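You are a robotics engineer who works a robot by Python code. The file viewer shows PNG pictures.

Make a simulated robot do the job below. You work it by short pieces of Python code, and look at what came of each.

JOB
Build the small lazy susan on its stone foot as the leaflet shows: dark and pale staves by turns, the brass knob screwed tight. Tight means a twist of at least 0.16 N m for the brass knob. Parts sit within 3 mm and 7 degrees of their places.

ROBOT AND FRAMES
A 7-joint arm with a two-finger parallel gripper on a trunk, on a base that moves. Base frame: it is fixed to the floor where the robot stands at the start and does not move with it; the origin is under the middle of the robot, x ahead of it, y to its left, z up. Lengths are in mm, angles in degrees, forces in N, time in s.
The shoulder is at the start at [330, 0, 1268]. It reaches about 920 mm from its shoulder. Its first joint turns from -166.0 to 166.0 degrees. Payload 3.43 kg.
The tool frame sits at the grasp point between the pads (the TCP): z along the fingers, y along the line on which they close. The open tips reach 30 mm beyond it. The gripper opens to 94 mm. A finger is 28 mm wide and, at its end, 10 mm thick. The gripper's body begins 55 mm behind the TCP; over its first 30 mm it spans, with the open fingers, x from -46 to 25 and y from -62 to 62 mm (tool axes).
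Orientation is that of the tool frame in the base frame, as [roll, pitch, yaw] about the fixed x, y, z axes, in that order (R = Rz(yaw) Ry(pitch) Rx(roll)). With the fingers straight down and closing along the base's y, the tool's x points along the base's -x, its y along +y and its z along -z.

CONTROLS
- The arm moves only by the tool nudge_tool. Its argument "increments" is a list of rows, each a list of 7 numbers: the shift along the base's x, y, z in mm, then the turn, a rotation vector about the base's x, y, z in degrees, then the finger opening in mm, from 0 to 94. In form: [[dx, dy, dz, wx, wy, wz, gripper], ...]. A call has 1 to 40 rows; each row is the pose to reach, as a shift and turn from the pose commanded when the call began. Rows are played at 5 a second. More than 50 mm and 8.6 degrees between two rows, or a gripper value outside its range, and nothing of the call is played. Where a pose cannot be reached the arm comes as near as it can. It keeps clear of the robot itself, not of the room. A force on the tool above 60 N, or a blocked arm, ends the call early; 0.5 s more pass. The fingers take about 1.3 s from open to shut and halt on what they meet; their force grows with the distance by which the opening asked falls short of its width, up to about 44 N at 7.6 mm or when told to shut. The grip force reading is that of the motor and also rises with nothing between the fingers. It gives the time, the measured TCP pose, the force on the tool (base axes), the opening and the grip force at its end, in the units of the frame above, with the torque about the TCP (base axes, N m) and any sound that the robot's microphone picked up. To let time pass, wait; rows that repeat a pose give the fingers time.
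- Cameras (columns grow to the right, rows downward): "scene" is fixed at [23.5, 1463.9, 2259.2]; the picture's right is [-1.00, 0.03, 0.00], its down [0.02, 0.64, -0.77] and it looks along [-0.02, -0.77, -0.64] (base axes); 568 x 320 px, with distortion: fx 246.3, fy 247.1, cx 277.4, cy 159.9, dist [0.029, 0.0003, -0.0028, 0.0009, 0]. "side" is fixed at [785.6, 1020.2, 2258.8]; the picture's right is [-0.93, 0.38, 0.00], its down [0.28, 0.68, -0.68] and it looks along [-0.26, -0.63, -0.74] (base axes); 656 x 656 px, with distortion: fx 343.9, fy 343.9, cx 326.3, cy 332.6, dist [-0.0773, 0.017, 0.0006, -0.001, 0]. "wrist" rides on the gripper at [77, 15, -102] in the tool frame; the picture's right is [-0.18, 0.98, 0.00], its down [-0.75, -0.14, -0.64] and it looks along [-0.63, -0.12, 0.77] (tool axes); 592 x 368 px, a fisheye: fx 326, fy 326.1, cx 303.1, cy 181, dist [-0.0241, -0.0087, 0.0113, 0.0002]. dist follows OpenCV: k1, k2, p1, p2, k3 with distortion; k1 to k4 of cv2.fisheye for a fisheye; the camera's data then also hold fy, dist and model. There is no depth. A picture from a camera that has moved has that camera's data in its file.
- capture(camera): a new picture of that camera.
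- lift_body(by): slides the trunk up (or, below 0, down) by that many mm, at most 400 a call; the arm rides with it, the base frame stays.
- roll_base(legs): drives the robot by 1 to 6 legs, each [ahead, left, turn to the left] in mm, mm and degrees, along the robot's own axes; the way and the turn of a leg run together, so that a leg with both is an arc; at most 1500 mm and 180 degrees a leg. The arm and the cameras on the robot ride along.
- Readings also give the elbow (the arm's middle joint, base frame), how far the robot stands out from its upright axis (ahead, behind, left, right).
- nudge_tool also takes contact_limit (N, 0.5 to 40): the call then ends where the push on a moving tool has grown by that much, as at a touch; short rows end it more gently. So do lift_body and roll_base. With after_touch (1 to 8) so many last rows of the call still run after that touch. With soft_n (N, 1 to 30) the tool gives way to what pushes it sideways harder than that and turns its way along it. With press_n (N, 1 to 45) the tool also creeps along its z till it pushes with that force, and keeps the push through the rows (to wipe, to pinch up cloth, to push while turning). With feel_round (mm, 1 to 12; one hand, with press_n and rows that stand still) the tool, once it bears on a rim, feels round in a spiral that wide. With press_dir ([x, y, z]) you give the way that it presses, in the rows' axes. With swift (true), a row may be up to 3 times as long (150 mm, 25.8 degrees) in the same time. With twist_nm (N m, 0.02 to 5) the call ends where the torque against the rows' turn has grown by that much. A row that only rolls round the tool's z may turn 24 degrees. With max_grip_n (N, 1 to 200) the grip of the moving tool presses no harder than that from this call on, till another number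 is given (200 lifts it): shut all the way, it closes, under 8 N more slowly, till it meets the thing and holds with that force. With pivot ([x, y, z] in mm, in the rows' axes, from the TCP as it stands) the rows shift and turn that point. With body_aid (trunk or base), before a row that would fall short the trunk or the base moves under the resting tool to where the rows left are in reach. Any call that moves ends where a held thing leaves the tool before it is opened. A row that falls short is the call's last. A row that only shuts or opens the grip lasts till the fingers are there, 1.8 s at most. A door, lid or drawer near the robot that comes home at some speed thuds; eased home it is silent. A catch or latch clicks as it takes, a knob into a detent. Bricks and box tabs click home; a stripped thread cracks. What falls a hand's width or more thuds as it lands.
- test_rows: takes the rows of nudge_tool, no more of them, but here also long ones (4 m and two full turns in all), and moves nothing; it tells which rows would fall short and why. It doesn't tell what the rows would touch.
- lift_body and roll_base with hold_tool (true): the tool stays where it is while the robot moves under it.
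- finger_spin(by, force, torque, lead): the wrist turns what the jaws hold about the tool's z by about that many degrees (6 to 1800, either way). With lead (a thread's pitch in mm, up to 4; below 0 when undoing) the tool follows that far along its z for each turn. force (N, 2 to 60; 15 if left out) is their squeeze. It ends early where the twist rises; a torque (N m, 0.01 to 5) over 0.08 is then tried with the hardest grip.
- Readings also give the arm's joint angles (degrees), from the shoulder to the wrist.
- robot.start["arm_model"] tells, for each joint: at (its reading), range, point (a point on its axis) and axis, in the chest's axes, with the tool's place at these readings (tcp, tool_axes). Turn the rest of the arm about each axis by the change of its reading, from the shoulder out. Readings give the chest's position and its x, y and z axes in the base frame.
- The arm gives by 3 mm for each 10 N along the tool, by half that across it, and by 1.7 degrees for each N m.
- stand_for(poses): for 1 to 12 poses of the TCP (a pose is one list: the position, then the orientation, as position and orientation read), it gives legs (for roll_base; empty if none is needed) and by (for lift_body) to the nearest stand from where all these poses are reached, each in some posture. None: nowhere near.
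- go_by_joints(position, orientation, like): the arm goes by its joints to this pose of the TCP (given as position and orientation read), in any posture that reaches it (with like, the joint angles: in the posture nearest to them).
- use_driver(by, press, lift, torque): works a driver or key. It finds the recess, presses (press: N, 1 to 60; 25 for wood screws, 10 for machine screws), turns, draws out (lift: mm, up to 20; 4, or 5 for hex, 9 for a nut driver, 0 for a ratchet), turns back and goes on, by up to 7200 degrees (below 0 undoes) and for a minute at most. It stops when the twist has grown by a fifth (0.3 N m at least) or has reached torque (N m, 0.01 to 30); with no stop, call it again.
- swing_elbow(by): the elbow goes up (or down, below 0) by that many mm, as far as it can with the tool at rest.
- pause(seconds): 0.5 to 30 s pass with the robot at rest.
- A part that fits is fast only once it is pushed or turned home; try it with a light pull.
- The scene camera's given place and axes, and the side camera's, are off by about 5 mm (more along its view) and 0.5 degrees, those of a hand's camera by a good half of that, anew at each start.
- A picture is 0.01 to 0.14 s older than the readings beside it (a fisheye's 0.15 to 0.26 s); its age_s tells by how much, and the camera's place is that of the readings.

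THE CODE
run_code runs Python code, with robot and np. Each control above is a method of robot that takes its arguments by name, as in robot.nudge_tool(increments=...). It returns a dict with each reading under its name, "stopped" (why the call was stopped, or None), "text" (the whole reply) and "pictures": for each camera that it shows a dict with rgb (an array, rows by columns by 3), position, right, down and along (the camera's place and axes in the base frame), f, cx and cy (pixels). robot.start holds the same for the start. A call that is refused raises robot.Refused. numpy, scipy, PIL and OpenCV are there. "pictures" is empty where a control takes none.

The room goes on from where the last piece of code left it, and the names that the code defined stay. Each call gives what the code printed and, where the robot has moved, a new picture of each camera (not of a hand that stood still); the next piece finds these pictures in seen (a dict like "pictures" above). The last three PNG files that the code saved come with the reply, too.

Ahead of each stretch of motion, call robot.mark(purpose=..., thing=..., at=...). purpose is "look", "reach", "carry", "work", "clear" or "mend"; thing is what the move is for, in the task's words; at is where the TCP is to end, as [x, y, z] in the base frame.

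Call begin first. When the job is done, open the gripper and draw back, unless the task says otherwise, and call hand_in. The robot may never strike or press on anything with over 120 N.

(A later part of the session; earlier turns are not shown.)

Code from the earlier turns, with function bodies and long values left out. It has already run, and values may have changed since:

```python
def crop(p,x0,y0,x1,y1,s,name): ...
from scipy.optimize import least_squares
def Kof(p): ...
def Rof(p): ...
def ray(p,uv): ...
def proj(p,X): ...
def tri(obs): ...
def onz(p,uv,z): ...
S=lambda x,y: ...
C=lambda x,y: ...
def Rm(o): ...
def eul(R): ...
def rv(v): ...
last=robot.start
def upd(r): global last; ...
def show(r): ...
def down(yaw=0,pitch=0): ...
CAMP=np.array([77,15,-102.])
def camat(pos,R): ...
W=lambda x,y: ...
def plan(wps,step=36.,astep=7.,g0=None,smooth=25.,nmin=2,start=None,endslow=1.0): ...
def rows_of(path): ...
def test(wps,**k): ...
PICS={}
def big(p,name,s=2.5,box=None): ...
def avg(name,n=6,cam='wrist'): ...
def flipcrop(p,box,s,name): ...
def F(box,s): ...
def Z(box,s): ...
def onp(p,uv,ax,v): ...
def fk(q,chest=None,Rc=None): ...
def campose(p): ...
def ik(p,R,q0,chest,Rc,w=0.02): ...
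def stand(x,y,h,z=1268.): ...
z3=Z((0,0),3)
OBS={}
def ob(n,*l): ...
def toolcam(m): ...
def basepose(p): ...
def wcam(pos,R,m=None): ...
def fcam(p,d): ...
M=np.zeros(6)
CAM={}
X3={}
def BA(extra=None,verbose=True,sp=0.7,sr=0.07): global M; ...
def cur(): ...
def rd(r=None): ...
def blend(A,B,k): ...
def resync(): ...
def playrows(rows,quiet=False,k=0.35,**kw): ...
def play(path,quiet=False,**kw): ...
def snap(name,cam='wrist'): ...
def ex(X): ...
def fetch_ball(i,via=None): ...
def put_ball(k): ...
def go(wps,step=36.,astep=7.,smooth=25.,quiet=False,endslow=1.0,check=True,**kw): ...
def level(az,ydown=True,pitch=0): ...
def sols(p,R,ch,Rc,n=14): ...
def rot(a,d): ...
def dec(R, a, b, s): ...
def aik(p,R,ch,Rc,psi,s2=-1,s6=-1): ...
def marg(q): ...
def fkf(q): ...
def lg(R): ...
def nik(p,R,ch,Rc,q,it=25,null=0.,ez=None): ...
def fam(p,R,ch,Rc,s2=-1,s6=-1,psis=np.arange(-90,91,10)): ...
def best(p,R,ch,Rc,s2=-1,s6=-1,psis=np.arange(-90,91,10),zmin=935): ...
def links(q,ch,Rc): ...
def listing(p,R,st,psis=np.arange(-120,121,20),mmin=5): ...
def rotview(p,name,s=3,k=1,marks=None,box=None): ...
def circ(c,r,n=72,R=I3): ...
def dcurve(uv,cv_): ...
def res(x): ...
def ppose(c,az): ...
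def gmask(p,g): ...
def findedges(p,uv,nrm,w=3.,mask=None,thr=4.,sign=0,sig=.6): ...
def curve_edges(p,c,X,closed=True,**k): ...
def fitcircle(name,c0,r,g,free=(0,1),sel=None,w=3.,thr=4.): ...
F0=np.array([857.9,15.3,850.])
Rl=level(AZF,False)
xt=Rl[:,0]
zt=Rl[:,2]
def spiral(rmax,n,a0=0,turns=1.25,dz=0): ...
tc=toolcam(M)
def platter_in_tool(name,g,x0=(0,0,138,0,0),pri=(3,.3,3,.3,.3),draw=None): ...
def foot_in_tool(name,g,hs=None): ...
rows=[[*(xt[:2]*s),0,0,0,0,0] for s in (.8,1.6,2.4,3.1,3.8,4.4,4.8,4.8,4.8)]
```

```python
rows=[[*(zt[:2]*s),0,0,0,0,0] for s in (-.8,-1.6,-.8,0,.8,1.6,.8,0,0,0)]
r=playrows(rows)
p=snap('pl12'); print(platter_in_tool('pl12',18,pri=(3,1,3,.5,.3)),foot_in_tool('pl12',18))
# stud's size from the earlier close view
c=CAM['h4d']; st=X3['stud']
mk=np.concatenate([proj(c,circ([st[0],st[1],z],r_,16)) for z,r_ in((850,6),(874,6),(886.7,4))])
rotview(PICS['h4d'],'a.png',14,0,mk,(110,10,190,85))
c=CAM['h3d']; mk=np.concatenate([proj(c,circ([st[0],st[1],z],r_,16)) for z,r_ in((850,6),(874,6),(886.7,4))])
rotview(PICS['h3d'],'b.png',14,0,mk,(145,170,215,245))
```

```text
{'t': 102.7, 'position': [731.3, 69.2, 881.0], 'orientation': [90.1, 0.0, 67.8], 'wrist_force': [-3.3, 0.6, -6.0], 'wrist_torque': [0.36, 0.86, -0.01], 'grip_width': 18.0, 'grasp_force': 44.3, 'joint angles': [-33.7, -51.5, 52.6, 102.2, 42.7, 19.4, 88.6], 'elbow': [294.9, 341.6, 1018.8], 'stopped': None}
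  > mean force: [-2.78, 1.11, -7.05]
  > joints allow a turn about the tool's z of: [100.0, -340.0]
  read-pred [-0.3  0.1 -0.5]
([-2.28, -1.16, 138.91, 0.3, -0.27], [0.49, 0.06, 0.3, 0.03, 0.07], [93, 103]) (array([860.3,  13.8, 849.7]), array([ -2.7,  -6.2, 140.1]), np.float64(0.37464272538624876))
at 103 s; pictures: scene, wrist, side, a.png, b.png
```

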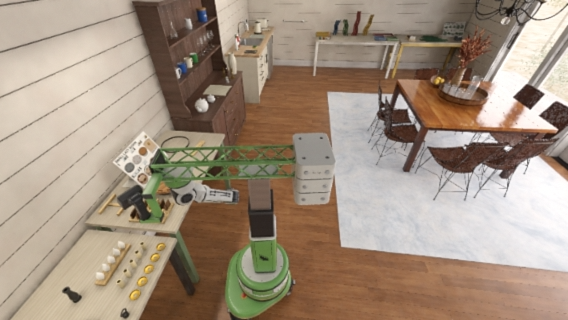

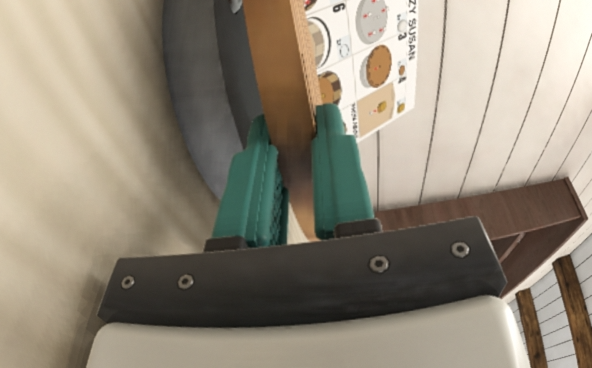

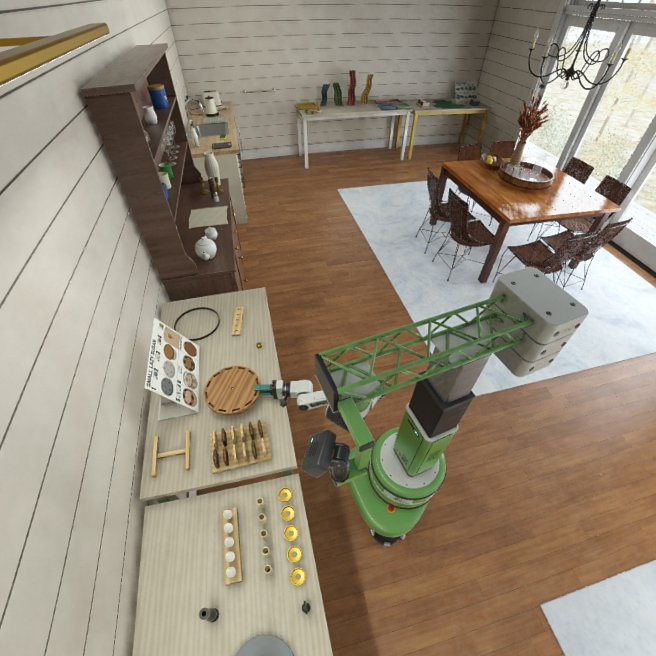

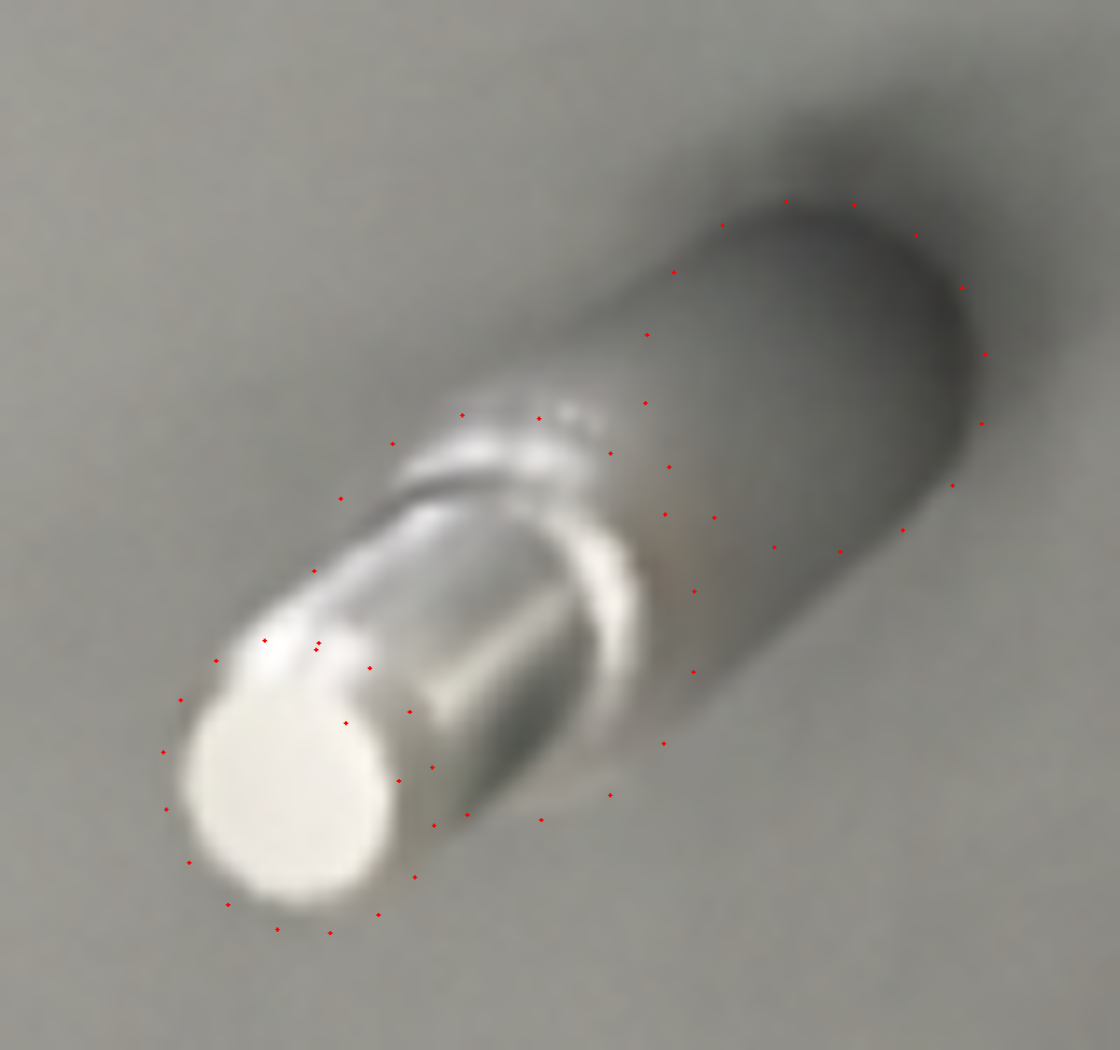

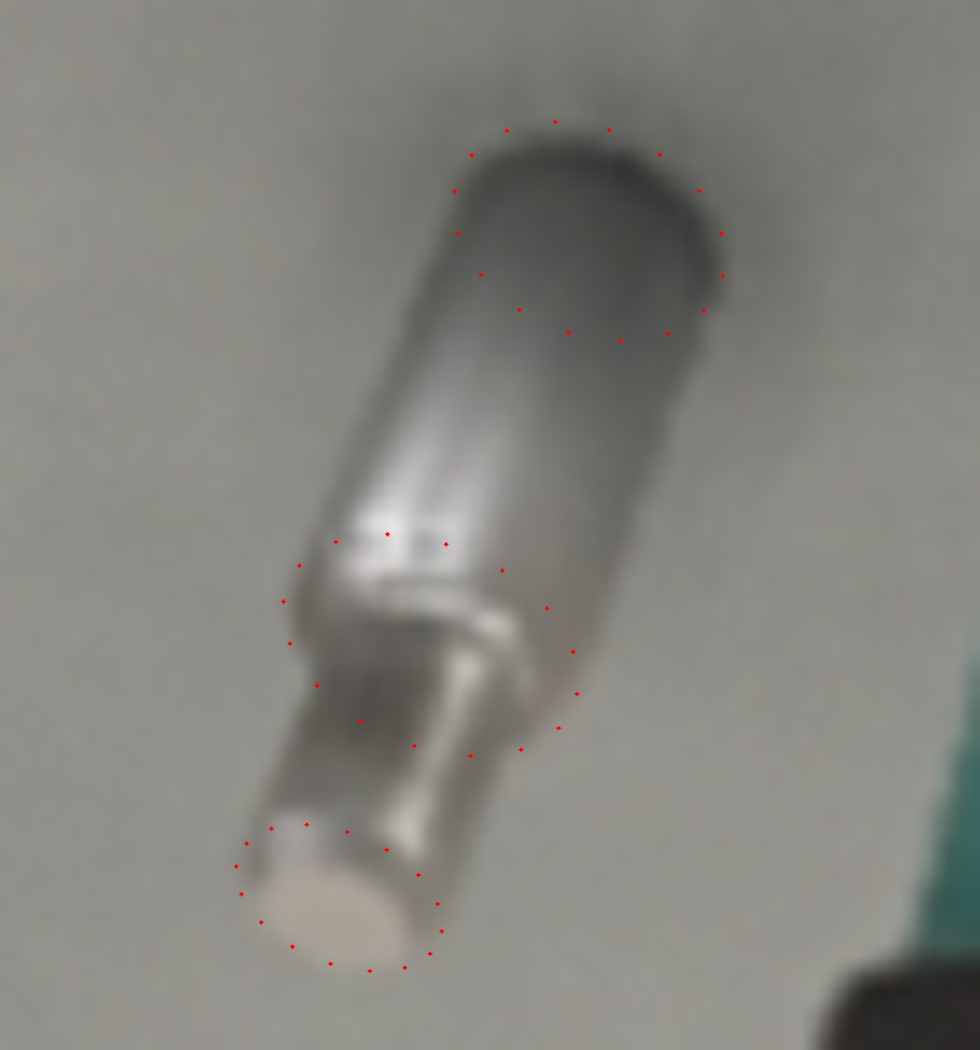

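```python
p0,R0=cur(); print(p0)
d=-zt*.8
dz=p0[2]-868.6
rows=[[d[0],d[1],-z,0,0,0,0] for z in list(np.linspace(1,dz,8))+[dz,dz]]
r=playrows(rows,contact_limit=5)
p=snap('pl13'); print(p['cp'][0]); rotview(p,'a.png',4,0,None,(60,0,420,340))
```

```text
[731.5  69.1 881.3]
{'t': 104.4, 'position': [730.8, 69.6, 873.0], 'orientation': [89.9, 0.1, 68.0], 'wrist_force': [-0.1, -0.4, -6.9], 'wrist_torque': [0.37, 0.83, 0.02], 'grip_width': 18.0, 'grasp_force': 44.1, 'joint angles': [-34.5, -51.6, 52.0, 100.6, 42.6, 21.3, 88.9], 'elbow': [295.6, 338.8, 1020.8], 'stopped': "stopped in row 6: the force on the tool changed by as much as was asked; the commanded pose now lies on the row's line, as far along as the tool got"}
  > joints allow a turn about the tool's z of: [100.0, -340.0]
  > stopped in row 6: the force on the tool changed by as much as was asked; the commanded pose now lies on the row's line, as far along as the tool got
  read-pred [0.  0.2 4.4]
[731.3  68.7 873.6]
at 104 s; pictures: scene, wrist, side, a.png
```

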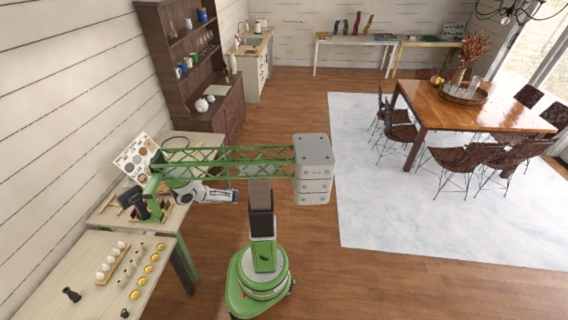

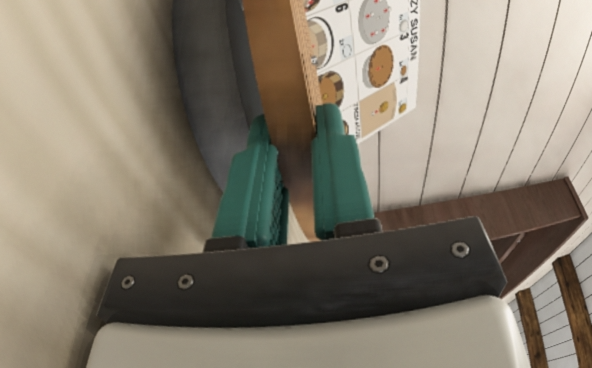

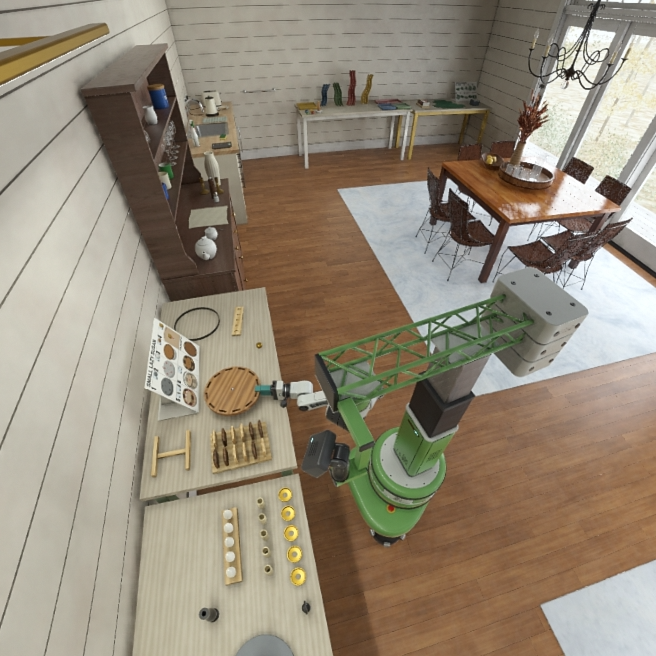

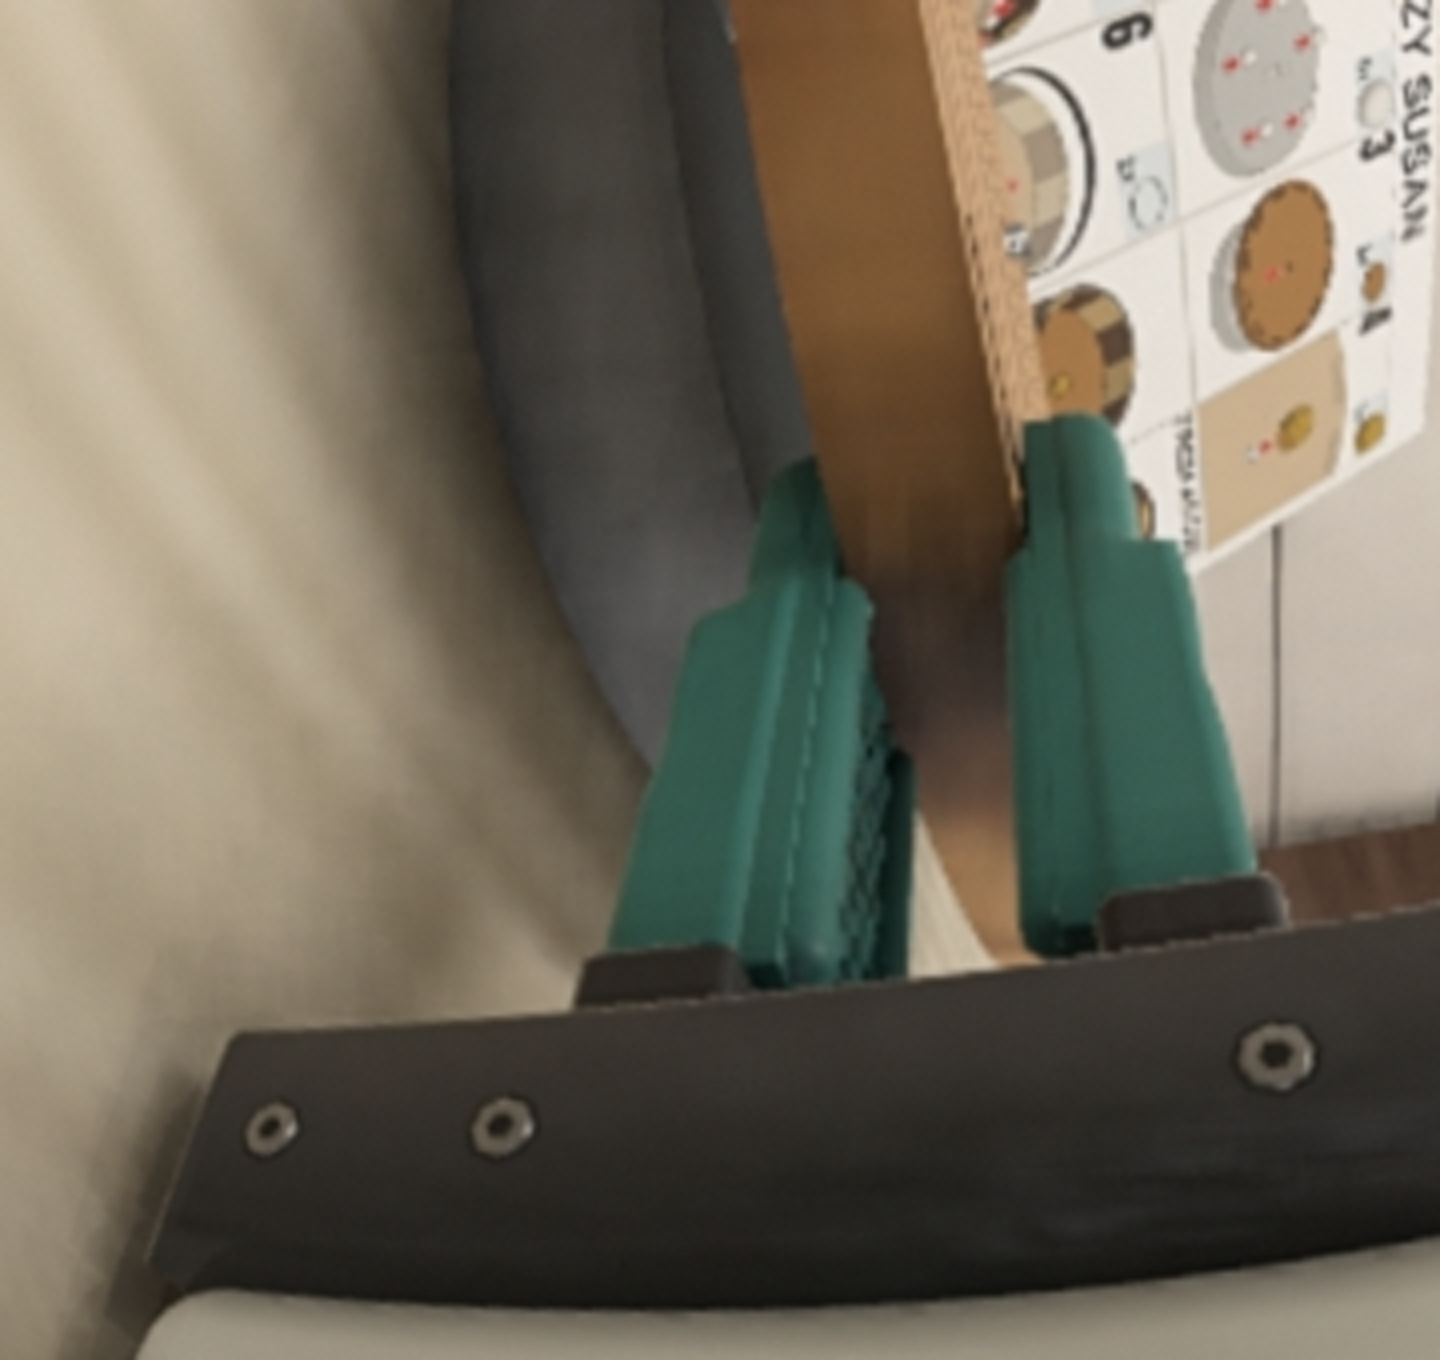

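```python
robot.mark(purpose='clear',thing='platter',at=(cur()[0]-zt*45).tolist())
r=playrows([[0,0,z,0,0,0,g] for z,g in ((0,15),(0,19),(0,23),(0,27),(.3,31),(.6,35),(1,39),(1.5,44))])
p=snap('pl14'); rotview(p,'a.png',4,0,None,(60,0,420,340)); print(platter_in_tool('pl14',44,(-2,-9,138.8,0,0),pri=(3,3,3,1,1)))
```

```text
{'t': 107.6, 'position': [732.3, 70.1, 875.6], 'orientation': [90.0, 0.1, 67.6], 'wrist_force': [-0.3, -0.3, -0.1], 'wrist_torque': [0.03, -0.02, 0.0], 'grip_width': 44.3, 'grasp_force': 0.0, 'joint angles': [-33.9, -51.2, 52.3, 101.4, 42.5, 20.0, 88.4], 'elbow': [297.5, 342.7, 1019.4], 'stopped': None}
  > joints allow a turn about the tool's z of: [100.0, -340.0]
  read-pred [1.5 0.5 1.1]
([18.42, -8.67, 138.99, 0.13, 1.12], [7.14, 0.39, 3.0, 0.09, 0.18], [0, 70])
at 108 s; pictures: scene, wrist, side, a.png
```

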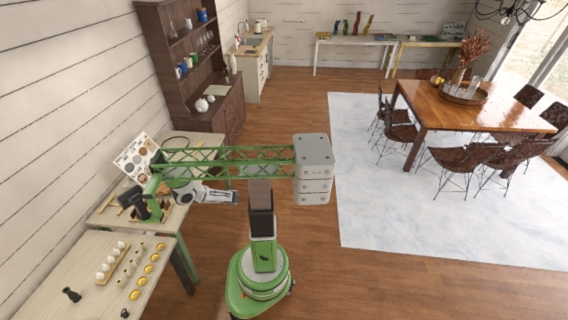

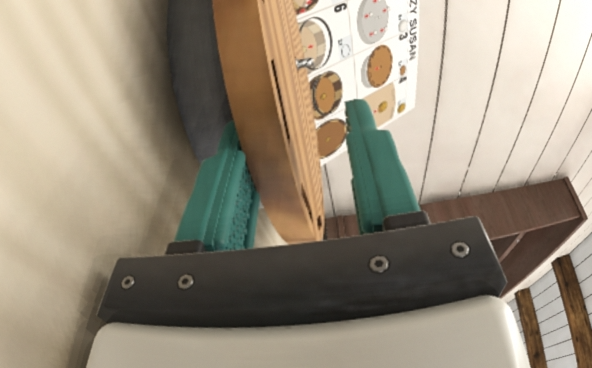

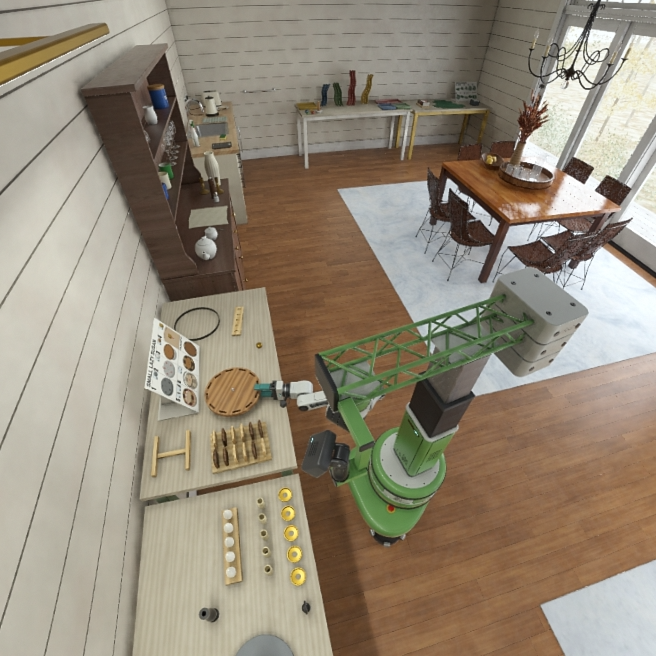

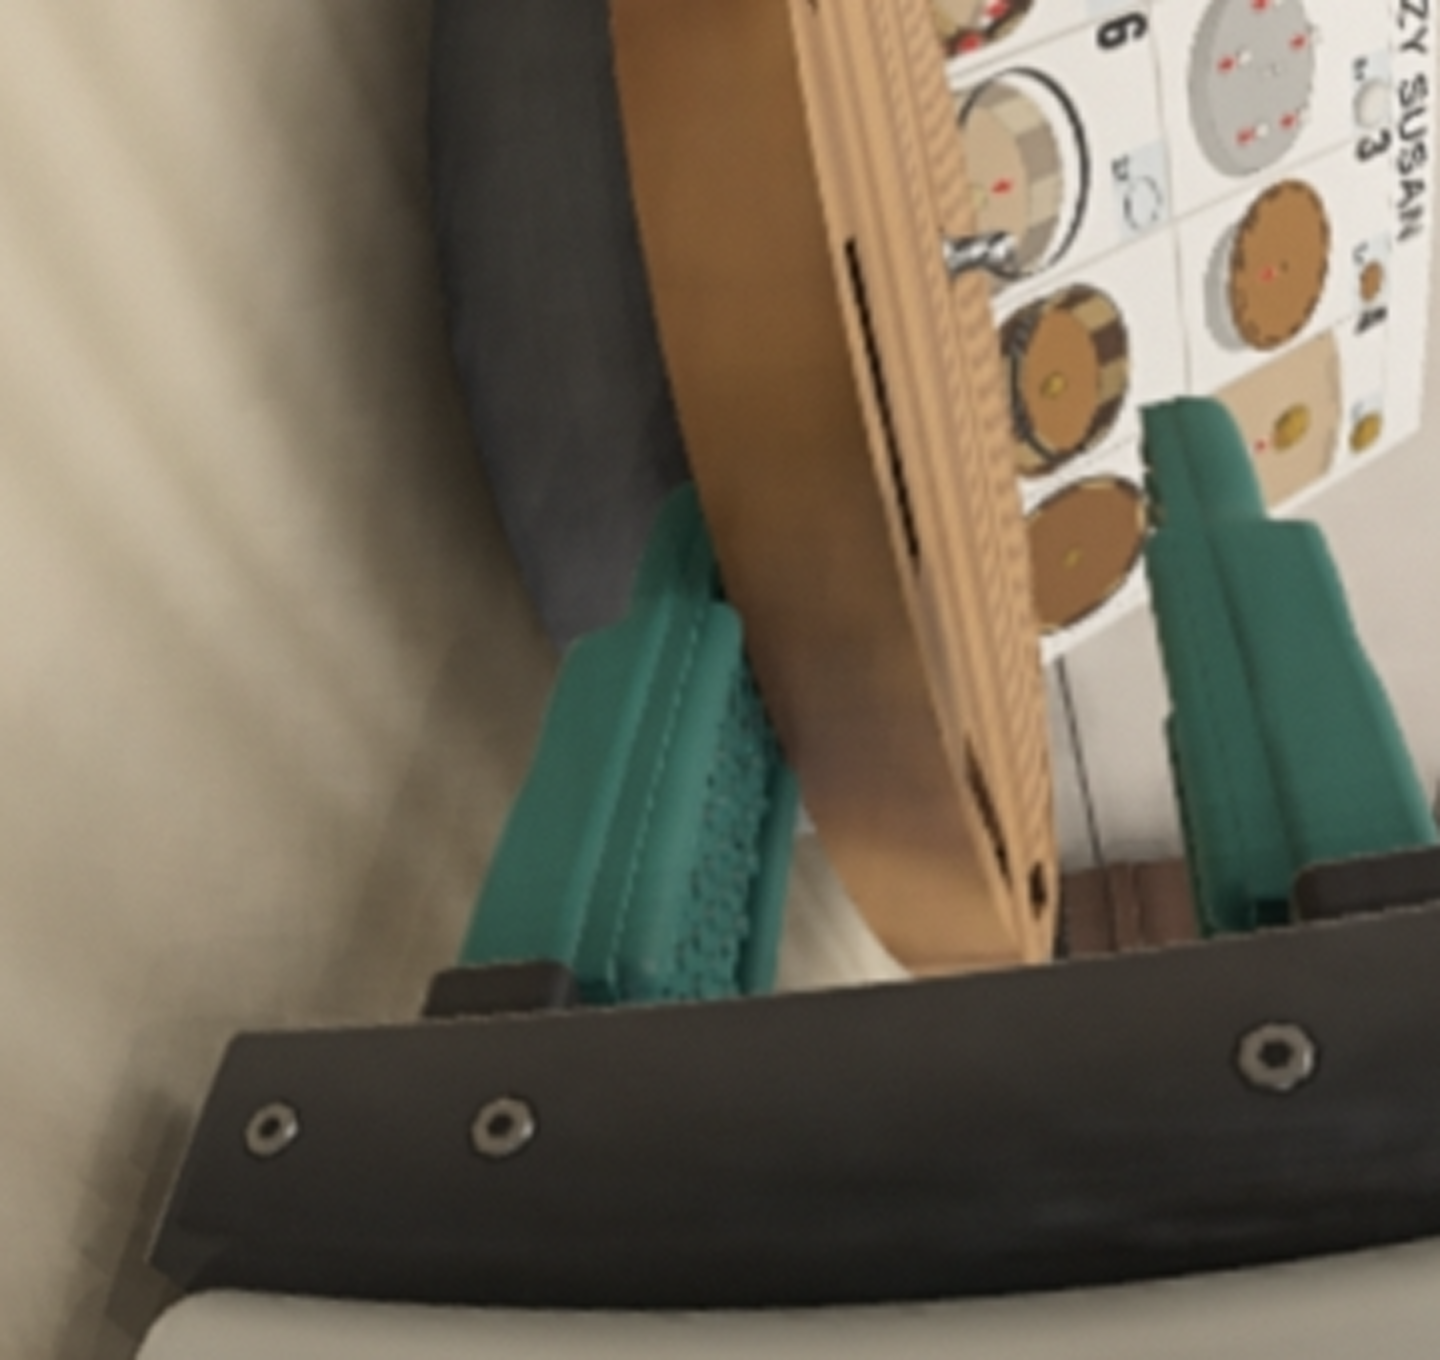

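```python
ob('knobtop',('balls',z3(167,284)))
crop(PICS['balls'],35,60,90,115,16,'a.png')
c=CAM['balls']
print('knob',tri([(c,z3(184,266)),(CAM['side'],S(695,326)),(CAM['scene'],C(777,319)),(CAM['w0'],W(838,97))]))
hp=[S(273,235),S(320,165),S(410,141),S(478,165),S(497,210),S(455,268),S(380,296)]
Xh=onz(CAM['side'],hp,825); s=least_squares(lambda x:np.linalg.norm(Xh[:,:2]-x[:2],axis=1)-x[2],[960,-500,128]); print('hoop',s.x,s.fun)
HC=s.x[:2]
pts=[('knob',(667,-251,850)),('knob up',(667,-251,930)),('stud',(858,15,915)),('stave far',(1005,330,895)),('stave far up',(1005,330,975)),('stave near',(775,260,975)),('slot front',(738,35,985)),('slot left',(877,135,985)),('slot right',(838,-105,985)),('slot back',(978,0,920))]
for st in [(80,230,0,1268),(80,230,0,1328),(110,170,0,1328),(110,120,0,1328),(130,200,0,1348)]:
    c_,R__=stand(*st); o=[]
    for n,p in pts:
        b=best(np.array(p,float),down(-9),c_,R__,-1,-1,np.arange(-80,-19,10)); o.append((n,int(b[0]),int(b[2][0]),int(b[2][3])))
    print(st,o)
```

```text
knob (array([ 665.2, -250.2,  828.4]), [array([ 2.1, -1.5]), array([ 0.2, -0. ]), array([ 0. , -0.2]), array([-0.3,  0.8])])
hoop [ 963.5 -557.9  130.2] [-1.7  4.  -1.5 -3.5  2.7  2.2 -2.1]
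(80, 230, 0, 1268) [('knob', 15, -77, 90), ('knob up', 9, -77, 98), ('stud', 7, -106, 108), ('stave far', 6, -157, 79), ('stave far up', 3, -160, 83), ('stave near', 5, -121, 139), ('slot front', 4, -87, 136), ('slot left', 1, -117, 117), ('slot right', 4, -101, 101), ('slot back', 10, -130, 77)]
(80, 230, 0, 1328) [('knob', 20, -81, 81), ('knob up', 13, -76, 92), ('stud', 14, -105, 102), ('stave far', 5, -158, 72), ('stave far up', 6, -157, 80), ('stave near', 9, -118, 134), ('slot front', 8, -85, 132), ('slot left', 6, -116, 114), ('slot right', 9, -100, 98), ('slot back', 15, -136, 69)]
(110, 170, 0, 1328) [('knob', 21, -66, 99), ('knob up', 11, -66, 108), ('stud', 11, -102, 113), ('stave far', 3, -160, 78), ('stave far up', 3, -160, 85), ('stave near', 9, -126, 137), ('slot front', 4, -85, 142), ('slot left', 7, -118, 122), ('slot right', 6, -95, 112), ('slot back', 13, -127, 85)]
(110, 120, 0, 1328) [('knob', 19, -61, 107), ('knob up', 10, -62, 117), ('stud', 11, -106, 117), ('stave far', -3, -167, 74), ('stave far up', -1, -165, 81), ('stave near', 9, -136, 135), ('slot front', 1, -91, 145), ('slot left', 7, -124, 122), ('slot right', 6, -95, 118), ('slot back', 14, -127, 90)]
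(130, 200, 0, 1348) [('knob', 22, -66, 92), ('knob up', 14, -65, 102), ('stud', 13, -96, 112), ('stave far', 9, -154, 83), ('stave far up', 9, -154, 91), ('stave near', 6, -117, 140), ('slot front', 6, -77, 140), ('slot left', 9, -111, 123), ('slot right', 8, -91, 110), ('slot back', 14, -123, 85)]
at 108 s; pictures: a.png
```

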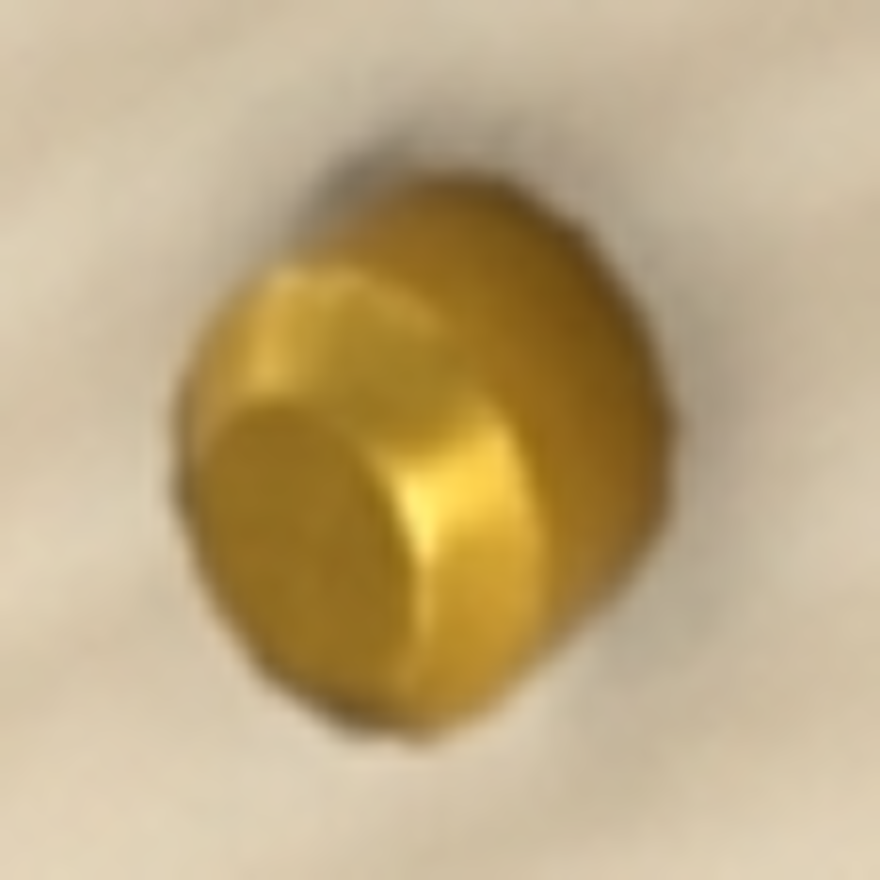

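```python
OBS.pop('knobtop',None)
p0,R0=cur()
r=go([(p0-zt*30,R0,44),(p0-zt*50+[0,0,6],R0,46)],step=18,smooth=8)
snap('pl15')
robot.mark(purpose='reach',thing='brass knob',at=[665,-250,852])
r=upd(robot.lift_body(by=110)); resync(); show(r)
snap('pl16')
bx=r['robot x, y, heading']
r=upd(robot.roll_base(legs=[[120-bx[0],240-bx[1],-bx[2]]])); resync(); show(r); print(r['robot x, y, heading'],r['chest position'])
ch=np.array(r['chest position']); Rc=np.array(r['chest axes']).T
Rk=down(-50)
path=plan([(np.array([655,-240,960.]),rv(-12*Rl[:,0])@Rk,46),(np.array([665,-250,905.]),Rk,46)],endslow=1.5)
q=np.array(r['joint angles'])
for i,(p_i,R_i,g) in enumerate(path):
    q,e,pts=nik(p_i,R_i,ch,Rc,q,it=8,null=1.)
    if i%3==0 or i==len(path)-1: l=links(q,ch,Rc); print(i,q.round(),round(e,1),l['tcp'].round(),l['elb'].round())
print(robot.test_rows(increments=rows_of(path))['text'])
big(PICS['pl16'],'a.png',3)
```

```text
{'t': 109.2, 'position': [684.4, 89.9, 882.0], 'orientation': [90.2, 0.2, 67.6], 'wrist_force': [-0.2, 0.4, -0.2], 'wrist_torque': [0.0, 0.0, -0.04], 'grip_width': 45.2, 'grasp_force': 0.1, 'joint angles': [-27.2, -56.2, 46.5, 106.0, 41.5, 23.2, 89.4], 'elbow': [262.0, 359.6, 1038.7], 'stopped': None}
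  > joints allow a turn about the tool's z of: [100.0, -340.0]
  read-pred [-0.7  1.2  1.1]
{'t': 111.1, 'position': [686.1, 90.6, 991.4], 'orientation': [90.1, 0.2, 67.5], 'wrist_force': [0.2, -0.6, 1.3], 'wrist_torque': [0.03, -0.01, -0.06], 'grip_width': 45.2, 'grasp_force': 0.0, 'joint angles': [-27.5, -56.3, 46.3, 105.9, 42.2, 23.5, 88.9], 'elbow': [261.2, 358.9, 1151.3], 'stopped': None}
{'t': 113.7, 'position': [627.0, -185.5, 992.5], 'orientation': [90.2, 0.0, 67.6], 'wrist_force': [0.6, -0.4, -0.2], 'wrist_torque': [0.02, 0.0, 0.0], 'grip_width': 45.2, 'grasp_force': 0.1, 'joint angles': [-27.5, -56.4, 46.4, 105.9, 42.2, 23.5, 88.9], 'elbow': [202.1, 82.6, 1151.3], 'stopped': None}
[119.4, 243.8, 0.2] [452.0, 243.4, 1378.9]
0 [-28. -57.  46. 106.  42.  23.  89.] 0.0 [ 627. -186.  992.] [ 202.   80. 1156.]
3 [-36. -66.  47. 106.  38.  14.  91.] 0.0 [ 633. -197.  986.] [ 200.   28. 1207.]
6 [-46. -78.  45. 106.  34.   6.  96.] 0.0 [ 639. -208.  979.] [ 223.  -33. 1276.]
9 [-60. -91.  39. 105.  34.   1. 100.] 0.0 [ 645. -220.  972.] [ 285.  -89. 1355.]
12 [ -78. -103.   26.  104.   38.   -0.  104.] 0.0 [ 650. -231.  965.] [ 390. -121. 1428.]
15 [-103. -107.    2.   95.   36.    8.  119.] 0.0 [ 658. -243.  942.] [ 538. -112. 1451.]
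18 [-115. -100.  -11.   84.   34.   20.  131.] 0.0 [ 665. -250.  905.] [ 604.  -96. 1408.]
would fall short: row 9, 10, 11, 12, 13, 14, 15, 16, 17, 18, 19 (row 9: joint 2, 7 at its end (1 is at the shoulder); short by 4.0 mm and 7.0 degrees; another posture of the arm reaches the last pose; with body_aid the robot looks for a place from which the rows are in reach)
at 114 s; pictures: scene, wrist, side, a.png
```

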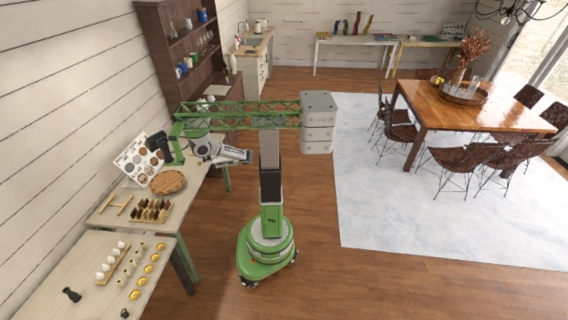

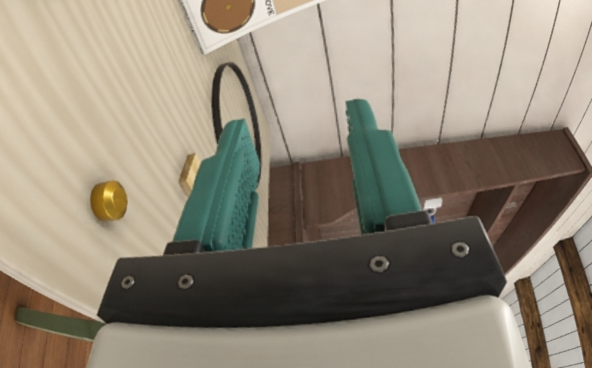

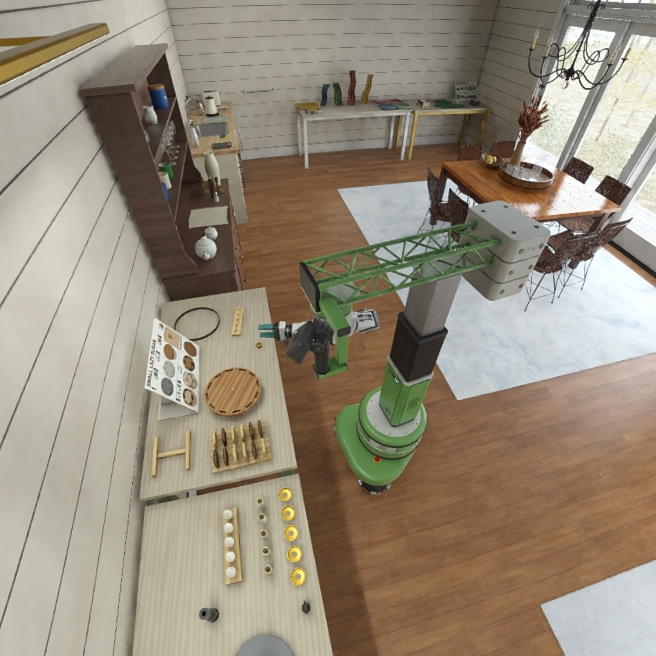

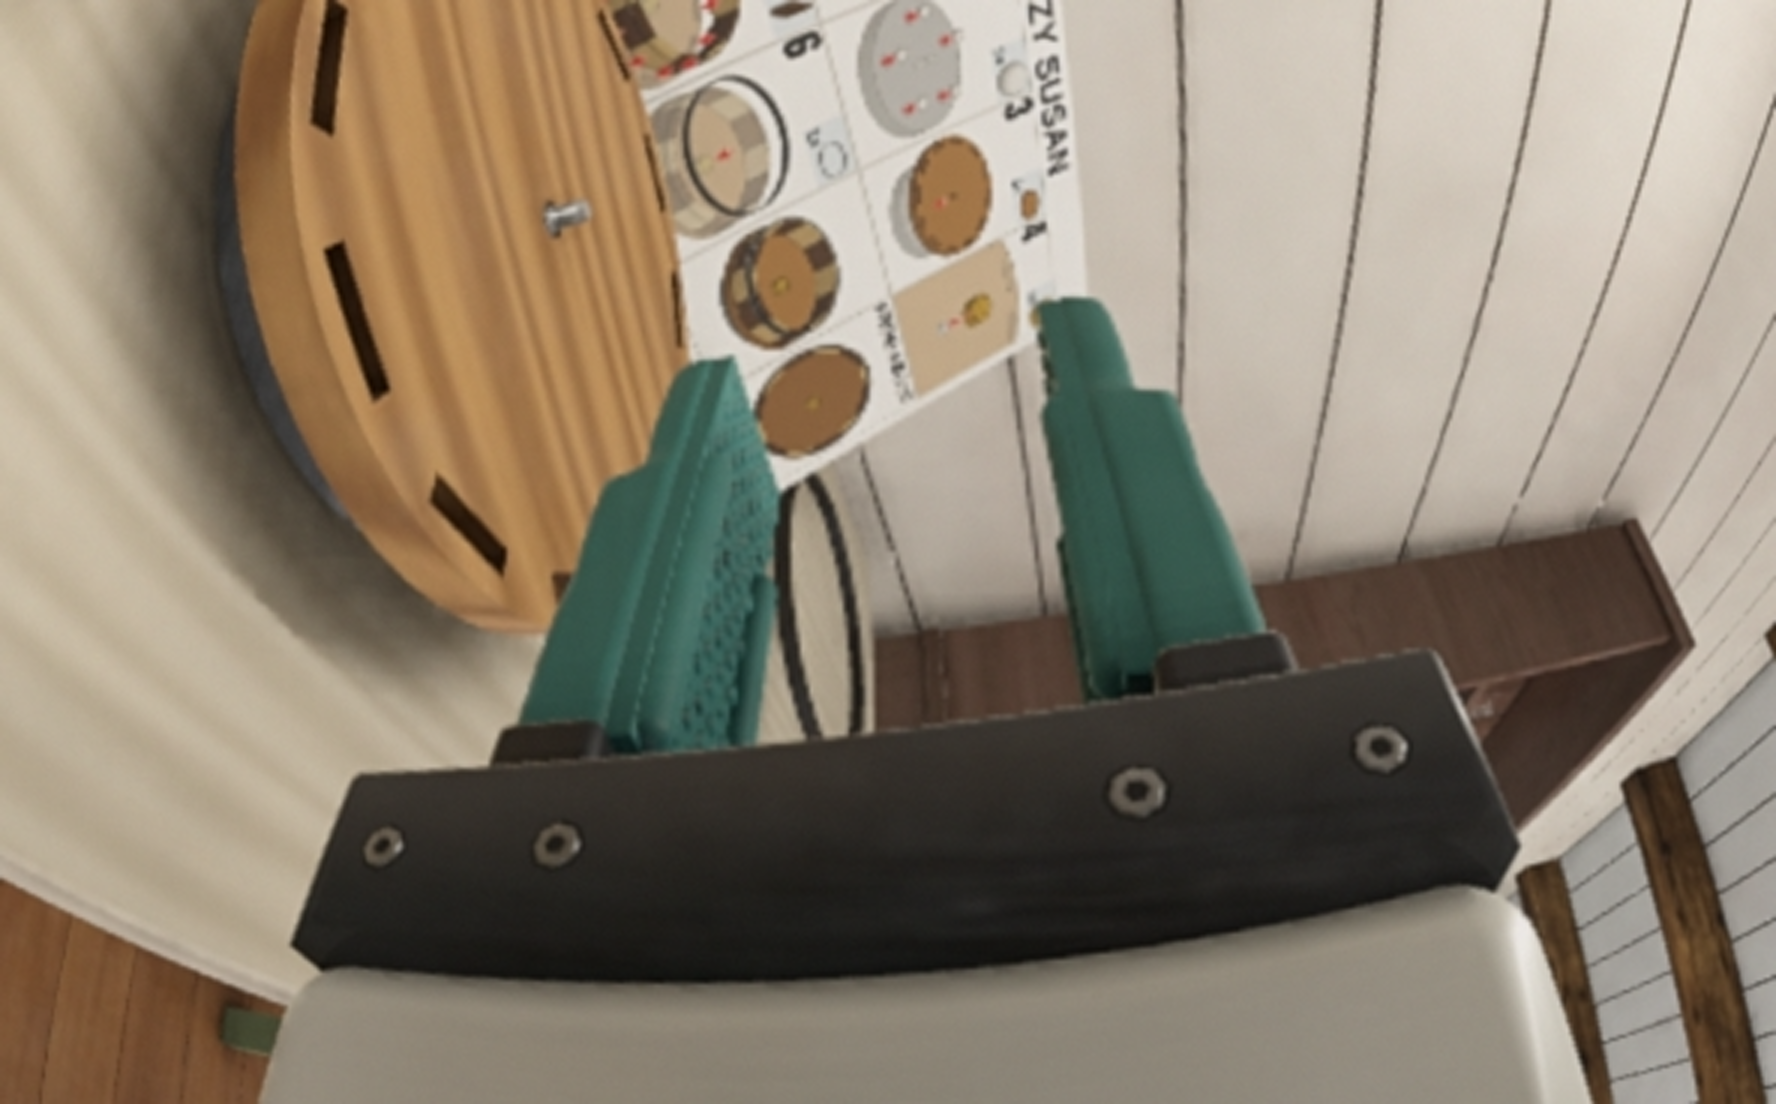

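```python
snap('kn0')
pk=np.array([665,-250,920.])
F_=fam(pk,Rk,ch,Rc,-1,-1,[-60,-50,-40])
for m,ps,q,e in F_: print(round(m),ps,q.round(),e.round())
qk=F_[1][2]; q1=np.array(last['joint angles'])
for t in np.linspace(0,1,7):
    l=links(q1+(qk-q1)*t,ch,Rc); print(l['tcp'].round(),(l['tcp']+l['R']@CAMP).round(),l['elb'].round())
r=upd(robot.go_by_joints(position=pk.tolist(),orientation=eul(Rk).tolist(),like=qk.tolist())); resync(); show(r)
p=snap('kn1'); print(p['cp'][0],eul(p['cp'][1])); big(p,'a.png',8,(220,30,380,170))
crop(PICS['kn0'],80,170,140,235,14,'b.png')
```

```text
11 -60 [-70. -55.  87.  89.  55. -87.  31.] [ 386.  -55. 1165.]
18 -50 [-72. -48.  95.  88.  48. -93.  26.] [ 399.  -34. 1135.]
17 -40 [-75. -42. 105.  87.  41. -98.  21.] [ 419.  -12. 1110.]
[ 628. -186.  993.] [ 563.  -76. 1008.] [ 203.   83. 1152.]
[ 656. -224.  961.] [ 595. -114.  985.] [ 230.   52. 1149.]
[ 673. -254.  936.] [ 614. -145.  970.] [ 260.   25. 1146.]
[ 681. -273.  918.] [ 625. -167.  965.] [ 293.    3. 1143.]
[ 680. -279.  909.] [ 628. -180.  972.] [ 328.  -15. 1140.]
[ 675. -271.  910.] [ 628. -183.  992.] [ 364.  -27. 1138.]
[ 665. -250.  920.] [ 627. -181. 1022.] [ 399.  -34. 1135.]
{'t': 117.2, 'position': [664.7, -249.3, 920.1], 'orientation': [179.8, 0.0, 130.2], 'wrist_force': [0.2, 0.3, -0.6], 'wrist_torque': [0.0, -0.02, 0.0], 'grip_width': 45.2, 'grasp_force': 0.0, 'joint angles': [-71.5, -49.0, 94.5, 87.9, 49.0, -91.8, 26.8], 'elbow': [398.0, -34.1, 1138.1], 'stopped': None}
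[ 665.4 -249.9  920.7] [179.8   0.2 130.2]
at 117 s; pictures: scene, wrist, side, a.png, b.png
```

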